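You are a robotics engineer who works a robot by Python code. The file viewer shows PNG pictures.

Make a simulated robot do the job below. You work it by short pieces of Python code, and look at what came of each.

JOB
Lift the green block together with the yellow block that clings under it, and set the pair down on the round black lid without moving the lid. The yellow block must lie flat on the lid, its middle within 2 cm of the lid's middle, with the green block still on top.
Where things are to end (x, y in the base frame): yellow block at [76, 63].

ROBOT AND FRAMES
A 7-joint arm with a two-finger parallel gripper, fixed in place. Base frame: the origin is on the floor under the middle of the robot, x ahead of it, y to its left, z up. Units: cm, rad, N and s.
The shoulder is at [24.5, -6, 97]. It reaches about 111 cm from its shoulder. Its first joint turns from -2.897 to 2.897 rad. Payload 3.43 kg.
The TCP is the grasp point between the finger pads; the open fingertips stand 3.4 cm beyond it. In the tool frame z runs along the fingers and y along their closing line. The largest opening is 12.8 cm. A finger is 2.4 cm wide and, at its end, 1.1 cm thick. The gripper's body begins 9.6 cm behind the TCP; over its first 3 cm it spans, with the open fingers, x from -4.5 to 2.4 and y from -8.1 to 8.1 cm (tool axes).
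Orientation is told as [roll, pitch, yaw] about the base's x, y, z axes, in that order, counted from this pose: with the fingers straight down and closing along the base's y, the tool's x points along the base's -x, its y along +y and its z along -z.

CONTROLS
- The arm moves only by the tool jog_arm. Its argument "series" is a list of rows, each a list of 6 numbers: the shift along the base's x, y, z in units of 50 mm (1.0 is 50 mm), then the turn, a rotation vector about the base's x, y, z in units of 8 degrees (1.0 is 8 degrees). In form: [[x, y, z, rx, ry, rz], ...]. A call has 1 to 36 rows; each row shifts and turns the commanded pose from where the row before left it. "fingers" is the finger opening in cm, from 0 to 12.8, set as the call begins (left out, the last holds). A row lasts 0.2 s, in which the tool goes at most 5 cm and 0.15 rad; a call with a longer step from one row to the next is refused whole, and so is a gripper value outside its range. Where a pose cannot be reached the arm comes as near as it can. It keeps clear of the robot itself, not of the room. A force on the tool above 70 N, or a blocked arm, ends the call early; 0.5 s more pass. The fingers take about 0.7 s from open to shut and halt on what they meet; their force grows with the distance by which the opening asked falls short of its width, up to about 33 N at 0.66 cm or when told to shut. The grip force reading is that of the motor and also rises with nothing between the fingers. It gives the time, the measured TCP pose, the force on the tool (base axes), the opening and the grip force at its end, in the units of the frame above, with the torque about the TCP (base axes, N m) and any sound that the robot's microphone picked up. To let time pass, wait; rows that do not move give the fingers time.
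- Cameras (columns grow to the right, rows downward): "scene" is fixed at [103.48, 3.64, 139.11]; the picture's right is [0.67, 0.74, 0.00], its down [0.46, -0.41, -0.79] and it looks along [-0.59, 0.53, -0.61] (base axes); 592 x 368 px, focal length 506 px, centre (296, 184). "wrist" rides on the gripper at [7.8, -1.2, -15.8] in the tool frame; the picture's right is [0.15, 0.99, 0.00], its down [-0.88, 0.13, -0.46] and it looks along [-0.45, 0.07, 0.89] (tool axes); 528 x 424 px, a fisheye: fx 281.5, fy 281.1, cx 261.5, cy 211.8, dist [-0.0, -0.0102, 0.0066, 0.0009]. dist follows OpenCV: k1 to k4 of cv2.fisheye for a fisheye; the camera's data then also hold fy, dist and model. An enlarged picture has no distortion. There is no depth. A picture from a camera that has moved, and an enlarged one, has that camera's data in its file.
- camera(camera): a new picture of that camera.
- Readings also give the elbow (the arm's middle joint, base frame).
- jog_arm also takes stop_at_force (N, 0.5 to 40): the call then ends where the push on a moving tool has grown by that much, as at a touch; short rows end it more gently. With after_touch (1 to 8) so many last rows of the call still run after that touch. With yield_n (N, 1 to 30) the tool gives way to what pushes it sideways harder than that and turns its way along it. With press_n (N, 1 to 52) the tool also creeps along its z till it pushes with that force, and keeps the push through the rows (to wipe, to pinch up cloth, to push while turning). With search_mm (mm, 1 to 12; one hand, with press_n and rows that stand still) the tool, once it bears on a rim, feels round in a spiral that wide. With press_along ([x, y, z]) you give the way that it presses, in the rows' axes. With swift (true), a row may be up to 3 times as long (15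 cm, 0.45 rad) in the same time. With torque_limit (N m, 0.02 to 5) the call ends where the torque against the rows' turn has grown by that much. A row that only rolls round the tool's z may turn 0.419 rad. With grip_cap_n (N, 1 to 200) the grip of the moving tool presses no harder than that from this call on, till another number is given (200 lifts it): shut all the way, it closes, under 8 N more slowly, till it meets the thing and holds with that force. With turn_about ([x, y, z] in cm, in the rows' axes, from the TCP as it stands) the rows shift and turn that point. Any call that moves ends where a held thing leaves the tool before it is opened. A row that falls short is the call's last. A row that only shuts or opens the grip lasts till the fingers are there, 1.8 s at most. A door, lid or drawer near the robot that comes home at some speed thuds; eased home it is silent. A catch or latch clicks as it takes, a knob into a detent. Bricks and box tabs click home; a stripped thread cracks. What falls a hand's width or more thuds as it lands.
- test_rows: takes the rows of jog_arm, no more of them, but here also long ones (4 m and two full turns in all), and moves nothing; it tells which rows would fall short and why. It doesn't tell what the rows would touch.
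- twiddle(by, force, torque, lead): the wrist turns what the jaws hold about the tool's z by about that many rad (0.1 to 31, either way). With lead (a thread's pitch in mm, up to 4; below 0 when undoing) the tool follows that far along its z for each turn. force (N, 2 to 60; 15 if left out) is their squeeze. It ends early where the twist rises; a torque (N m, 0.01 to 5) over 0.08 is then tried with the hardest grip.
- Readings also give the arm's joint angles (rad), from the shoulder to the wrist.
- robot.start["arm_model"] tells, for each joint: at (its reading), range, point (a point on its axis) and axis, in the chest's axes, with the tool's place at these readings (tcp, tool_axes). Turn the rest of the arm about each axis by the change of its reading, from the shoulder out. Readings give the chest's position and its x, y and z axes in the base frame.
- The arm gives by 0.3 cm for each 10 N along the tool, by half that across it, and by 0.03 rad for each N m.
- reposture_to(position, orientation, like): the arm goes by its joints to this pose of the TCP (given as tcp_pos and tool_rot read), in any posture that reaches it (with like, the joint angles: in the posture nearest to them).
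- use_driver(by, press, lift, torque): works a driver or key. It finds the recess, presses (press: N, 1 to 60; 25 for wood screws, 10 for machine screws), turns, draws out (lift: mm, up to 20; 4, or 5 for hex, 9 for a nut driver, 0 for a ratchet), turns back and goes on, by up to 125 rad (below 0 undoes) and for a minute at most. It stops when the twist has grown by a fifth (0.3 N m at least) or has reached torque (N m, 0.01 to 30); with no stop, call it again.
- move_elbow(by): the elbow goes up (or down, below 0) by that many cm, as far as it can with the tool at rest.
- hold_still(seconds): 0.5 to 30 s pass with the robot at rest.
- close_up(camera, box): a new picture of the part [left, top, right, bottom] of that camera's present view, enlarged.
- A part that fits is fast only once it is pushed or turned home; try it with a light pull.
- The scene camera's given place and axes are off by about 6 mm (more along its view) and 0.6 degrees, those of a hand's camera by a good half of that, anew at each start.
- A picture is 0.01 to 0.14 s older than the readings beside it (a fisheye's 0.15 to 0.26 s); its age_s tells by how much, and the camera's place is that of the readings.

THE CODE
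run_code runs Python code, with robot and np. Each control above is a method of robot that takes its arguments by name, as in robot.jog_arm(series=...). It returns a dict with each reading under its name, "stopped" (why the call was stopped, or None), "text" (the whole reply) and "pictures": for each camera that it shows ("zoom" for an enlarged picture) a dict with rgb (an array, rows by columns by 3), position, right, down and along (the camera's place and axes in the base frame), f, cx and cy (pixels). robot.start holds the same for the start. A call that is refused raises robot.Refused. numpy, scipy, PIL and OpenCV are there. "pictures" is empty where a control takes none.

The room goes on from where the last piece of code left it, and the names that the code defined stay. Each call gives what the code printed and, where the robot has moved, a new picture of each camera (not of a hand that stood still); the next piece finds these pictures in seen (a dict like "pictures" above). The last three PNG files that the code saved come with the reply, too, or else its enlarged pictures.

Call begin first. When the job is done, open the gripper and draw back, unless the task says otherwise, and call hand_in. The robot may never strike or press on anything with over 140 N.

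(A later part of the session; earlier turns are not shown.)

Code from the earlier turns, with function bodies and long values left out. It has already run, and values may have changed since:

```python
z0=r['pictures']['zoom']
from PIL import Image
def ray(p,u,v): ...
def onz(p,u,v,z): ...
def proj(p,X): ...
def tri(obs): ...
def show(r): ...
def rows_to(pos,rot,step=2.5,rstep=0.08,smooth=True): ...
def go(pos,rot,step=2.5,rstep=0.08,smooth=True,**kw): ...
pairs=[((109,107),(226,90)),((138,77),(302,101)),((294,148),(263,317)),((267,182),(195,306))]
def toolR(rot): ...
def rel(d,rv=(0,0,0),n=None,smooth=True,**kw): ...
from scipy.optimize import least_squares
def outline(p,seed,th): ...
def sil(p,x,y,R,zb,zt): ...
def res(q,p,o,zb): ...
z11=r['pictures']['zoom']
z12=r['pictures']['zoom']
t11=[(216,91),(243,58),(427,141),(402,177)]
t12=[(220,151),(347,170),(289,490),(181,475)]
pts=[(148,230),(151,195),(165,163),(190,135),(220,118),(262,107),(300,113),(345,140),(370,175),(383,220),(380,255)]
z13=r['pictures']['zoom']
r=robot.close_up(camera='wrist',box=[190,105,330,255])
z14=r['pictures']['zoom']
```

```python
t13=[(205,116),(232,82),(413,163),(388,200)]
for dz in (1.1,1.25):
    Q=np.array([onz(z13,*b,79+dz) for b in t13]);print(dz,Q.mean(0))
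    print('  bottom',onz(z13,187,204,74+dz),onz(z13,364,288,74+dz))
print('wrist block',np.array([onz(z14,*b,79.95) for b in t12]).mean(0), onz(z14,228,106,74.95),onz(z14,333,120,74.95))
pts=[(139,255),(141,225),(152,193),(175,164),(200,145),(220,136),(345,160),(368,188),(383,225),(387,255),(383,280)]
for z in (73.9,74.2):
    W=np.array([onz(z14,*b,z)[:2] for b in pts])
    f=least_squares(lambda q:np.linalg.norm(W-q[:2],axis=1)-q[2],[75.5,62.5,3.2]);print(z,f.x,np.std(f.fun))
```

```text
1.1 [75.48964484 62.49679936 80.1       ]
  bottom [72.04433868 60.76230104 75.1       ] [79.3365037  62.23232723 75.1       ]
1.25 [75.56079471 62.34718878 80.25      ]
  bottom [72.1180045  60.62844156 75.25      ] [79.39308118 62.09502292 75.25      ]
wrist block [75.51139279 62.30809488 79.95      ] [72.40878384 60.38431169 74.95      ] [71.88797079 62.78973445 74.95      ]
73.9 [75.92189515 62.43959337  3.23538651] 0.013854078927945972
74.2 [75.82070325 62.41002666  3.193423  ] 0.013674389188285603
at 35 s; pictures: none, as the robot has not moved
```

```python
r=rel([0.08,0.12,0],rv=[0.006,0,0],n=3)
r=robot.hold_still(seconds=1.0);show(r)
r=rel([0,0,-1.0],n=25,smooth=False,stop_at_force=2.5)
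print(r['text'])
r=robot.hold_still(seconds=1.0);show(r)
r=robot.close_up(camera='scene',box=[395,210,495,295])
z15=r['pictures']['zoom']
r=robot.close_up(camera='wrist',box=[190,105,330,255])
z16=r['pictures']['zoom']
```

```text
{'stopped': None, 't': 35.2, 'tcp_pos': [75.59, 62.86, 81.27], 'tool_rot': [-0.006, 0.008, 0.195], 'ft_force': [0.4, -0.7, -0.8], 'moment': [0.02, 0.04, 0.03], 'opening': 2.43, 'finger_force': 16.6, 'elbow': [50.05, 30.42, 108.0]}
{'stopped': None, 't': 36.2, 'tcp_pos': [75.56, 62.87, 81.28], 'tool_rot': [-0.004, 0.008, 0.195], 'ft_force': [0.8, 0.0, 0.1], 'moment': [-0.01, 0.02, -0.04], 'opening': 2.43, 'finger_force': 15.5, 'elbow': [50.05, 30.42, 108.0]}
{'stopped': "stopped in row 16: the force on the tool changed by as much as was asked; the commanded pose now lies on the row's line, as far along as the tool got", 't': 40.0, 'tcp_pos': [75.43, 62.98, 80.58], 'tool_rot': [-0.004, 0.008, 0.195], 'ft_force': [-0.6, 0.4, 0.2], 'moment': [0.0, 0.01, -0.04], 'opening': 2.43, 'finger_force': 16.2, 'elbow': [50.14, 30.11, 108.08]}
t: 40.0
tcp_pos: [75.43, 62.98, 80.58]
tool_rot: [-0.004, 0.008, 0.195]
ft_force: [-0.6, 0.4, 0.2]
moment: [0.0, 0.01, -0.04]
opening: 2.43
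finger_force: 16.2
joint angles: [-0.955, 1.232, 0.002, 0.475, 0.079, 1.435, 0.684]
elbow: [50.14, 30.11, 108.08]
joints allow a turn about the tool's z of: [2.618, -4.014]
chest position: [25.9, 0.01, 96.66]
chest axes: [[0.9999, 0.0, -0.0138], [0.0, 1.0, -0.0001], [0.0138, 0.0001, 0.9999]]
stopped in row 16: the force on the tool changed by as much as was asked; the commanded pose now lies on the row's line, as far along as the tool got
{'stopped': None, 't': 41.0, 'tcp_pos': [75.44, 62.97, 80.58], 'tool_rot': [-0.004, 0.008, 0.195], 'ft_force': [0.2, 0.3, -0.1], 'moment': [0.0, -0.03, 0.0], 'opening': 2.43, 'finger_force': 15.7, 'elbow': [50.14, 30.11, 108.08]}
at 41 s; pictures: scene, wrist, 052_zoom.png, 053_zoom.png
```

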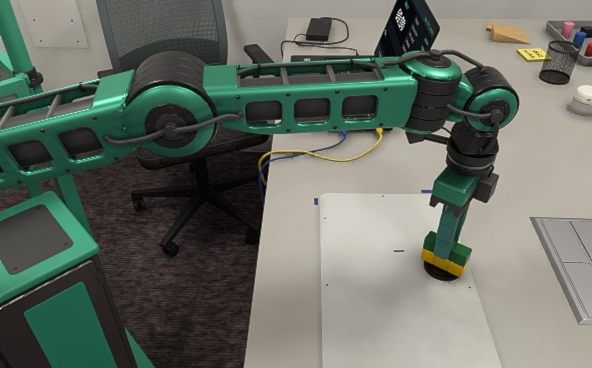

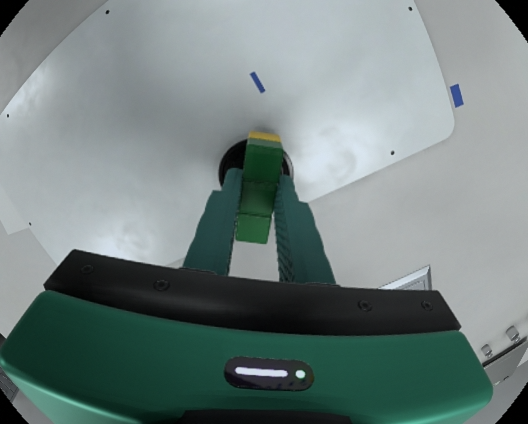

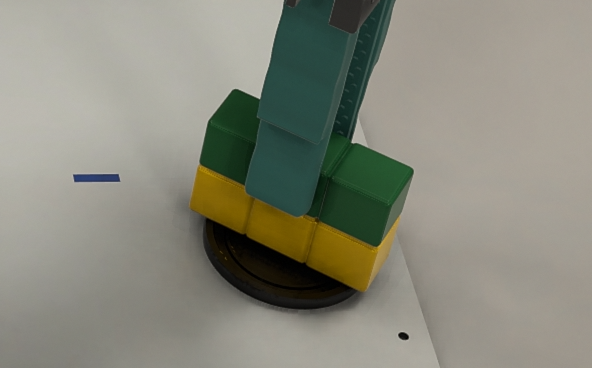

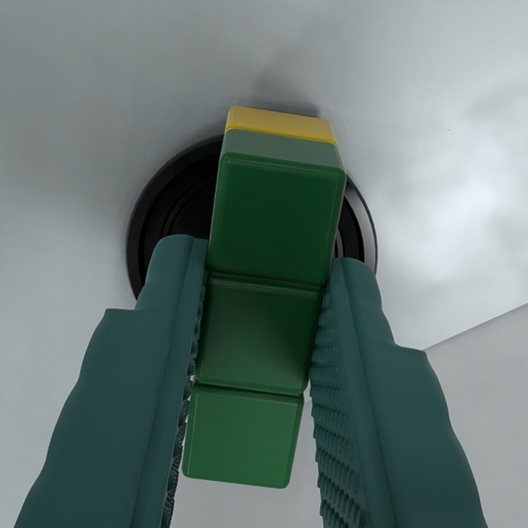

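```python
t15=[(207,122),(234,88),(415,169),(389,206)]
for dz in (0.55,0.7):
    Q=np.array([onz(z15,*b,79+dz) for b in t15]);print(dz,Q.mean(0))
    print('  bottom',onz(z15,190,209,74+dz),onz(z15,366,293,74+dz))
print('wrist block',np.array([onz(z16,*b,79.3) for b in t12]).mean(0), onz(z16,228,106,74.3),onz(z16,333,120,74.3))
pts=[(130,285),(126,255),(130,220),(145,188),(170,161),(200,143),(222,135),(348,178),(368,210),(378,245),(377,270)]
for z in (73.9,74.2):
    W=np.array([onz(z16,*b,z)[:2] for b in pts])
    f=least_squares(lambda q:np.linalg.norm(W-q[:2],axis=1)-q[2],[75.5,62.5,3.2]);print(z,f.x,np.std(f.fun))
r=robot.hold_still(seconds=2.0);show(r)
r=robot.jog_arm(series=[[0,0,-0.005,0,0,0]]*2+[[0]*6]*6);show(r)
```

```text
0.55 [75.46615339 62.8192888  79.55      ]
  bottom [72.02579521 61.11822607 74.55      ] [79.32725974 62.57386959 74.55      ]
0.7 [75.53670539 62.6702476  79.7       ]
  bottom [72.09887654 60.98468001 74.7       ] [79.3833767  62.43694146 74.7       ]
wrist block [75.50224251 62.61386247 79.3       ] [72.31816902 60.70615545 74.3       ] [71.79673005 63.13662464 74.3       ]
73.9 [75.86034306 62.50274663  3.23192422] 0.013988966704294151
74.2 [75.75893008 62.47379311  3.18924916] 0.013804253235486324
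{'stopped': None, 't': 43.0, 'tcp_pos': [75.44, 62.97, 80.58], 'tool_rot': [-0.004, 0.008, 0.195], 'ft_force': [0.2, 0.4, 0.0], 'moment': [-0.03, -0.02, 0.03], 'opening': 2.43, 'finger_force': 16.4, 'elbow': [50.14, 30.11, 108.08]}
{'stopped': None, 't': 44.7, 'tcp_pos': [75.44, 62.97, 80.58], 'tool_rot': [-0.004, 0.008, 0.195], 'ft_force': [-0.9, 0.4, -0.5], 'moment': [0.0, 0.0, 0.0], 'opening': 2.43, 'finger_force': 16.0, 'elbow': [50.14, 30.11, 108.08]}
at 45 s; pictures: scene, wrist
```

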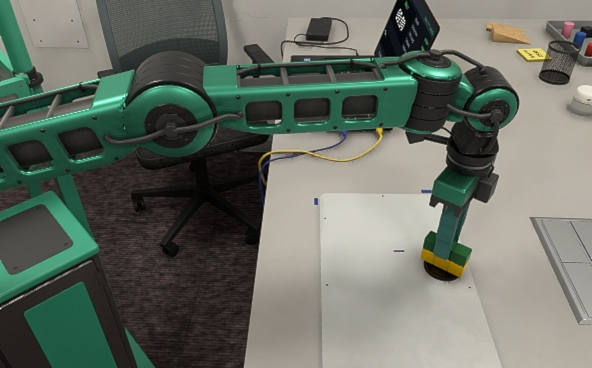

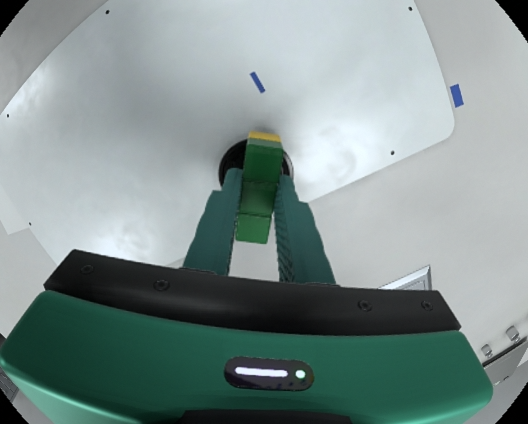

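```python
r=rel([0,0,-0.3],n=10,smooth=False,stop_at_force=3.5)
r=robot.hold_still(seconds=2.0);show(r)
r=robot.close_up(camera='scene',box=[395,210,495,295])
z17=r['pictures']['zoom']
r=robot.close_up(camera='wrist',box=[190,105,330,255])
z18=r['pictures']['zoom']
```

```text
{'stopped': "stopped in row 8: the force on the tool changed by as much as was asked; the commanded pose now lies on the row's line, as far along as the tool got", 't': 46.8, 'tcp_pos': [75.43, 62.84, 80.7], 'tool_rot': [-0.004, 0.008, 0.195], 'ft_force': [-0.2, 0.0, 1.1], 'moment': [-0.01, -0.02, -0.03], 'opening': 2.43, 'finger_force': 15.9, 'elbow': [50.4, 30.14, 108.11]}
{'stopped': None, 't': 48.8, 'tcp_pos': [75.5, 62.81, 80.69], 'tool_rot': [-0.004, 0.008, 0.195], 'ft_force': [-0.1, 0.6, -0.5], 'moment': [0.02, -0.02, -0.03], 'opening': 2.43, 'finger_force': 15.8, 'elbow': [50.24, 30.08, 108.48]}
at 49 s; pictures: scene, wrist, 060_zoom.png, 061_zoom.png
```

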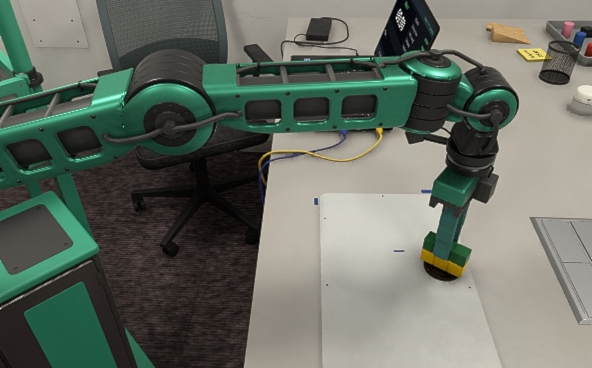

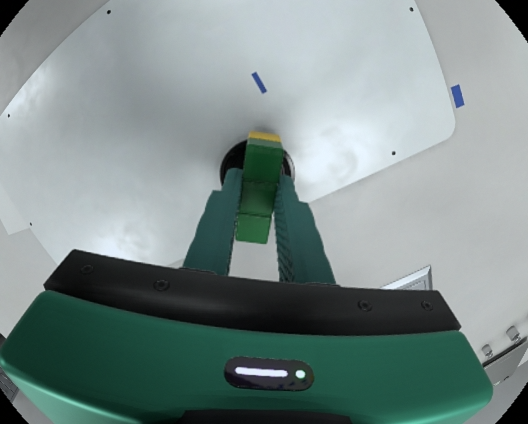

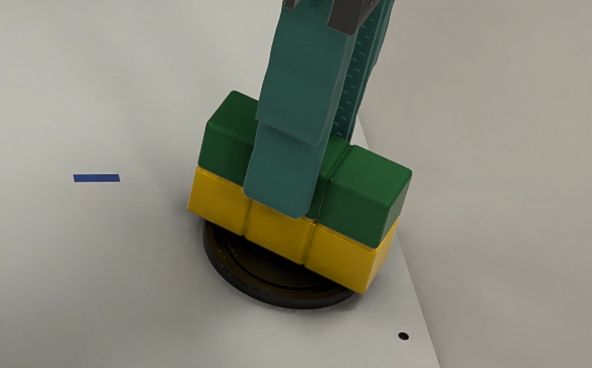

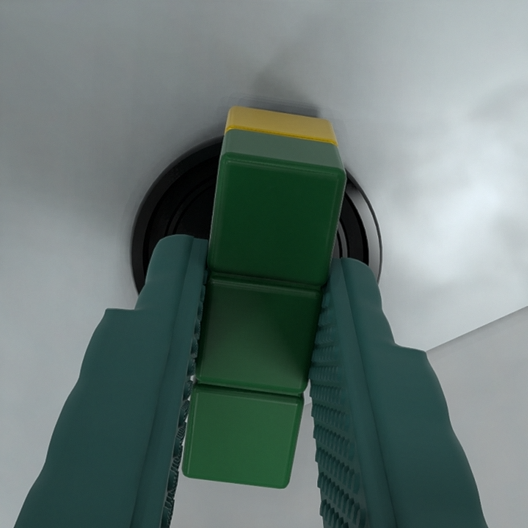

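```python
r=robot.jog_arm(series=[[0]*6]*6,fingers=3.2);show(r)
r=robot.jog_arm(series=[[0]*6]*6,fingers=5.5);show(r)
r=robot.close_up(camera='scene',box=[395,210,495,295])
r=robot.close_up(camera='wrist',box=[190,105,330,255])
```

```text
{'stopped': None, 't': 51.2, 'tcp_pos': [75.37, 62.81, 80.6], 'tool_rot': [0.001, 0.001, 0.192], 'ft_force': [-0.2, -0.5, 0.3], 'moment': [-0.04, 0.0, 0.02], 'opening': 3.22, 'finger_force': 0.0, 'elbow': [50.29, 29.98, 109.08]}
{'stopped': None, 't': 53.0, 'tcp_pos': [75.5, 62.83, 80.72], 'tool_rot': [0.0, 0.003, 0.202], 'ft_force': [-0.2, 0.0, 1.2], 'moment': [0.0, 0.01, 0.01], 'opening': 5.53, 'finger_force': 0.0, 'elbow': [50.0, 30.14, 108.77]}
at 53 s; pictures: scene, wrist, 065_zoom.png, 066_zoom.png
```

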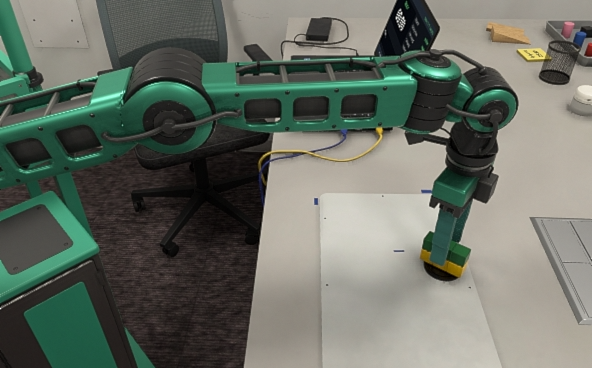

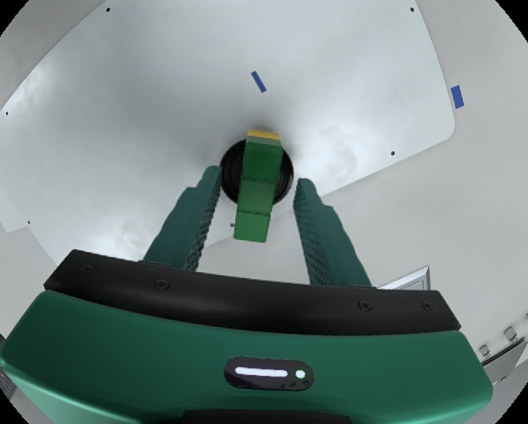

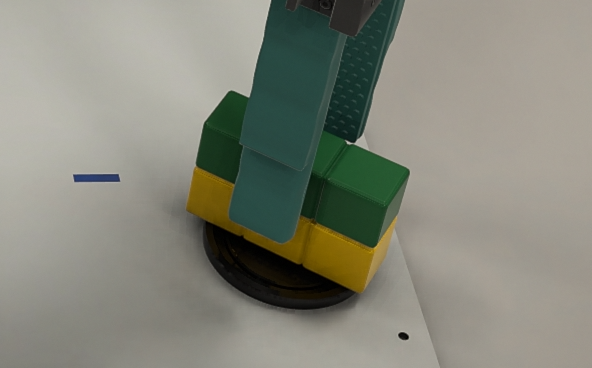

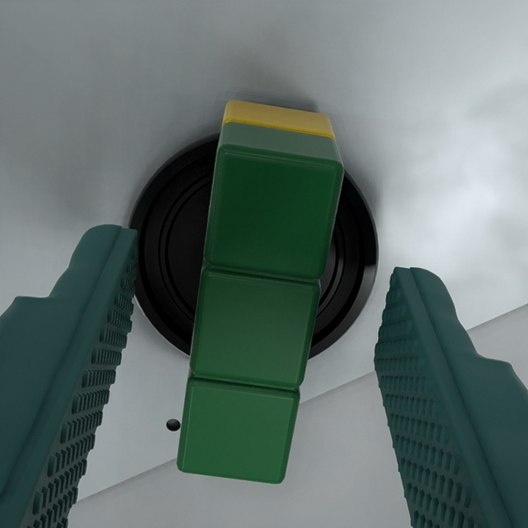

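```python
r=rel([0,0,7],n=12)
r=rel([-6,-4,8],n=12,fingers=12.8)
r=robot.hold_still(seconds=3);show(r)
r=robot.close_up(camera='scene',box=[350,205,480,295])
z19=r['pictures']['zoom']
r=robot.close_up(camera='wrist',box=[205,120,335,240])
z20=r['pictures']['zoom']
Image.fromarray(np.vstack([z0['rgb'],z19['rgb']])).save('cmp.png')
Image.fromarray(z20['rgb']).save('w.png')
```

```text
{'stopped': None, 't': 55.4, 'tcp_pos': [75.36, 62.69, 85.88], 'tool_rot': [-0.002, 0.003, 0.195], 'ft_force': [-0.2, -0.8, -0.5], 'moment': [0.0, -0.02, -0.01], 'opening': 5.53, 'finger_force': 0.2, 'elbow': [51.38, 31.22, 101.22]}
{'stopped': None, 't': 58.2, 'tcp_pos': [69.42, 58.67, 93.95], 'tool_rot': [0.005, -0.003, 0.196], 'ft_force': [0.4, 0.2, 0.4], 'moment': [0.0, -0.02, 0.02], 'opening': 12.8, 'finger_force': 0.0, 'elbow': [44.89, 25.17, 123.6]}
{'stopped': None, 't': 61.2, 'tcp_pos': [69.44, 58.65, 93.93], 'tool_rot': [0.005, -0.001, 0.196], 'ft_force': [-0.4, 0.6, 0.3], 'moment': [0.02, -0.02, 0.0], 'opening': 12.8, 'finger_force': 0.1, 'elbow': [45.2, 25.06, 123.89]}
at 61 s; pictures: scene, wrist, cmp.png, w.png
```

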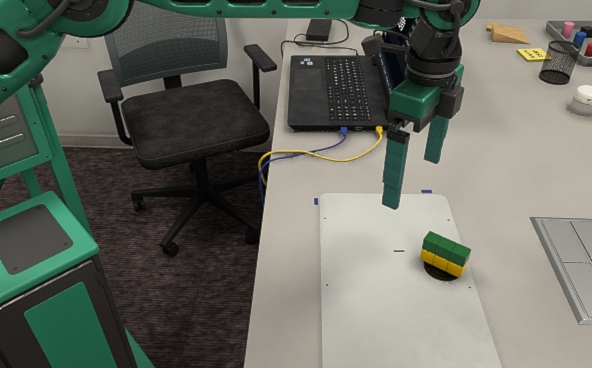

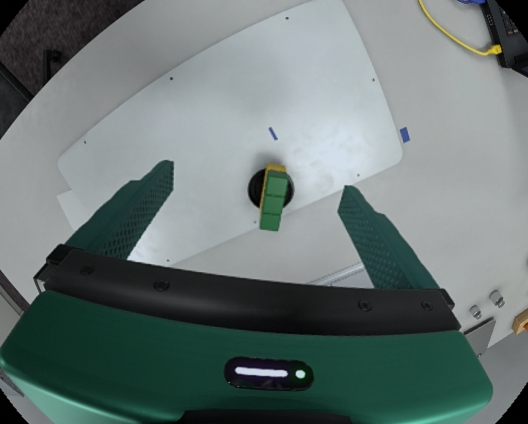

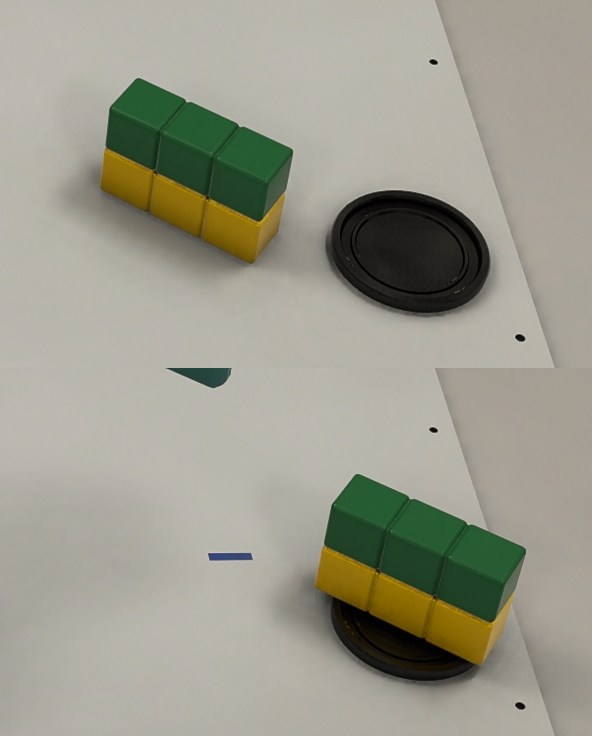

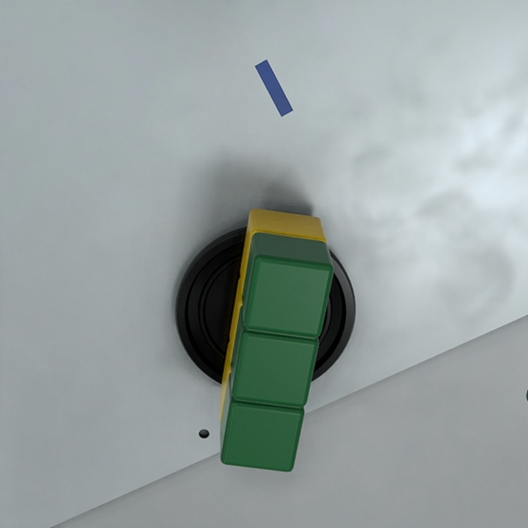

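```python
a19=[(331,137),(356,105),(527,180),(502,215)];a20=[(255,254),(335,264),(294,473),(221,463)]
P=np.array([tri([(z19,*a),(z20,*b)]) for a,b in zip(a19,a20)]);print(np.round(P,2),P.mean(0))
pts=[(175,310),(180,280),(200,250),(225,232),(190,357),(215,380),(340,262),(355,295),(352,335),(335,364),(318,378)]
W=np.array([onz(z20,*b,74.3)[:2] for b in pts])
f=least_squares(lambda q:np.linalg.norm(W-q[:2],axis=1)-q[2],[75.5,62.5,3.2]);print(f.x)
for nm,z in (('before',z0),('after',z19)):
    g=z['rgb'].astype(float).mean(2)
    print(nm,[int(np.where(g[250:330,c]<60)[0].max()+250) for c in (350,380,410,440,460)],[int(np.where(g[r_,320:400]<60)[0].min()+320) for r_ in (250,265,280,295)])
```

```text
[[72.03 60.48 79.72]
 [71.55 62.82 79.7 ]
 [78.76 64.34 79.62]
 [79.18 61.95 79.61]] [75.37940088 62.3981004  79.6607541 ]
[75.65386034 62.30477156  3.24492949]
before [282, 302, 311, 311, 305] [327, 336, 348, 366]
after [283, 302, 311, 311, 308] [331, 336, 348, 366]
at 61 s; pictures: none, as the robot has not moved
```

Request:
hand_in()

```text
Handed in.
```

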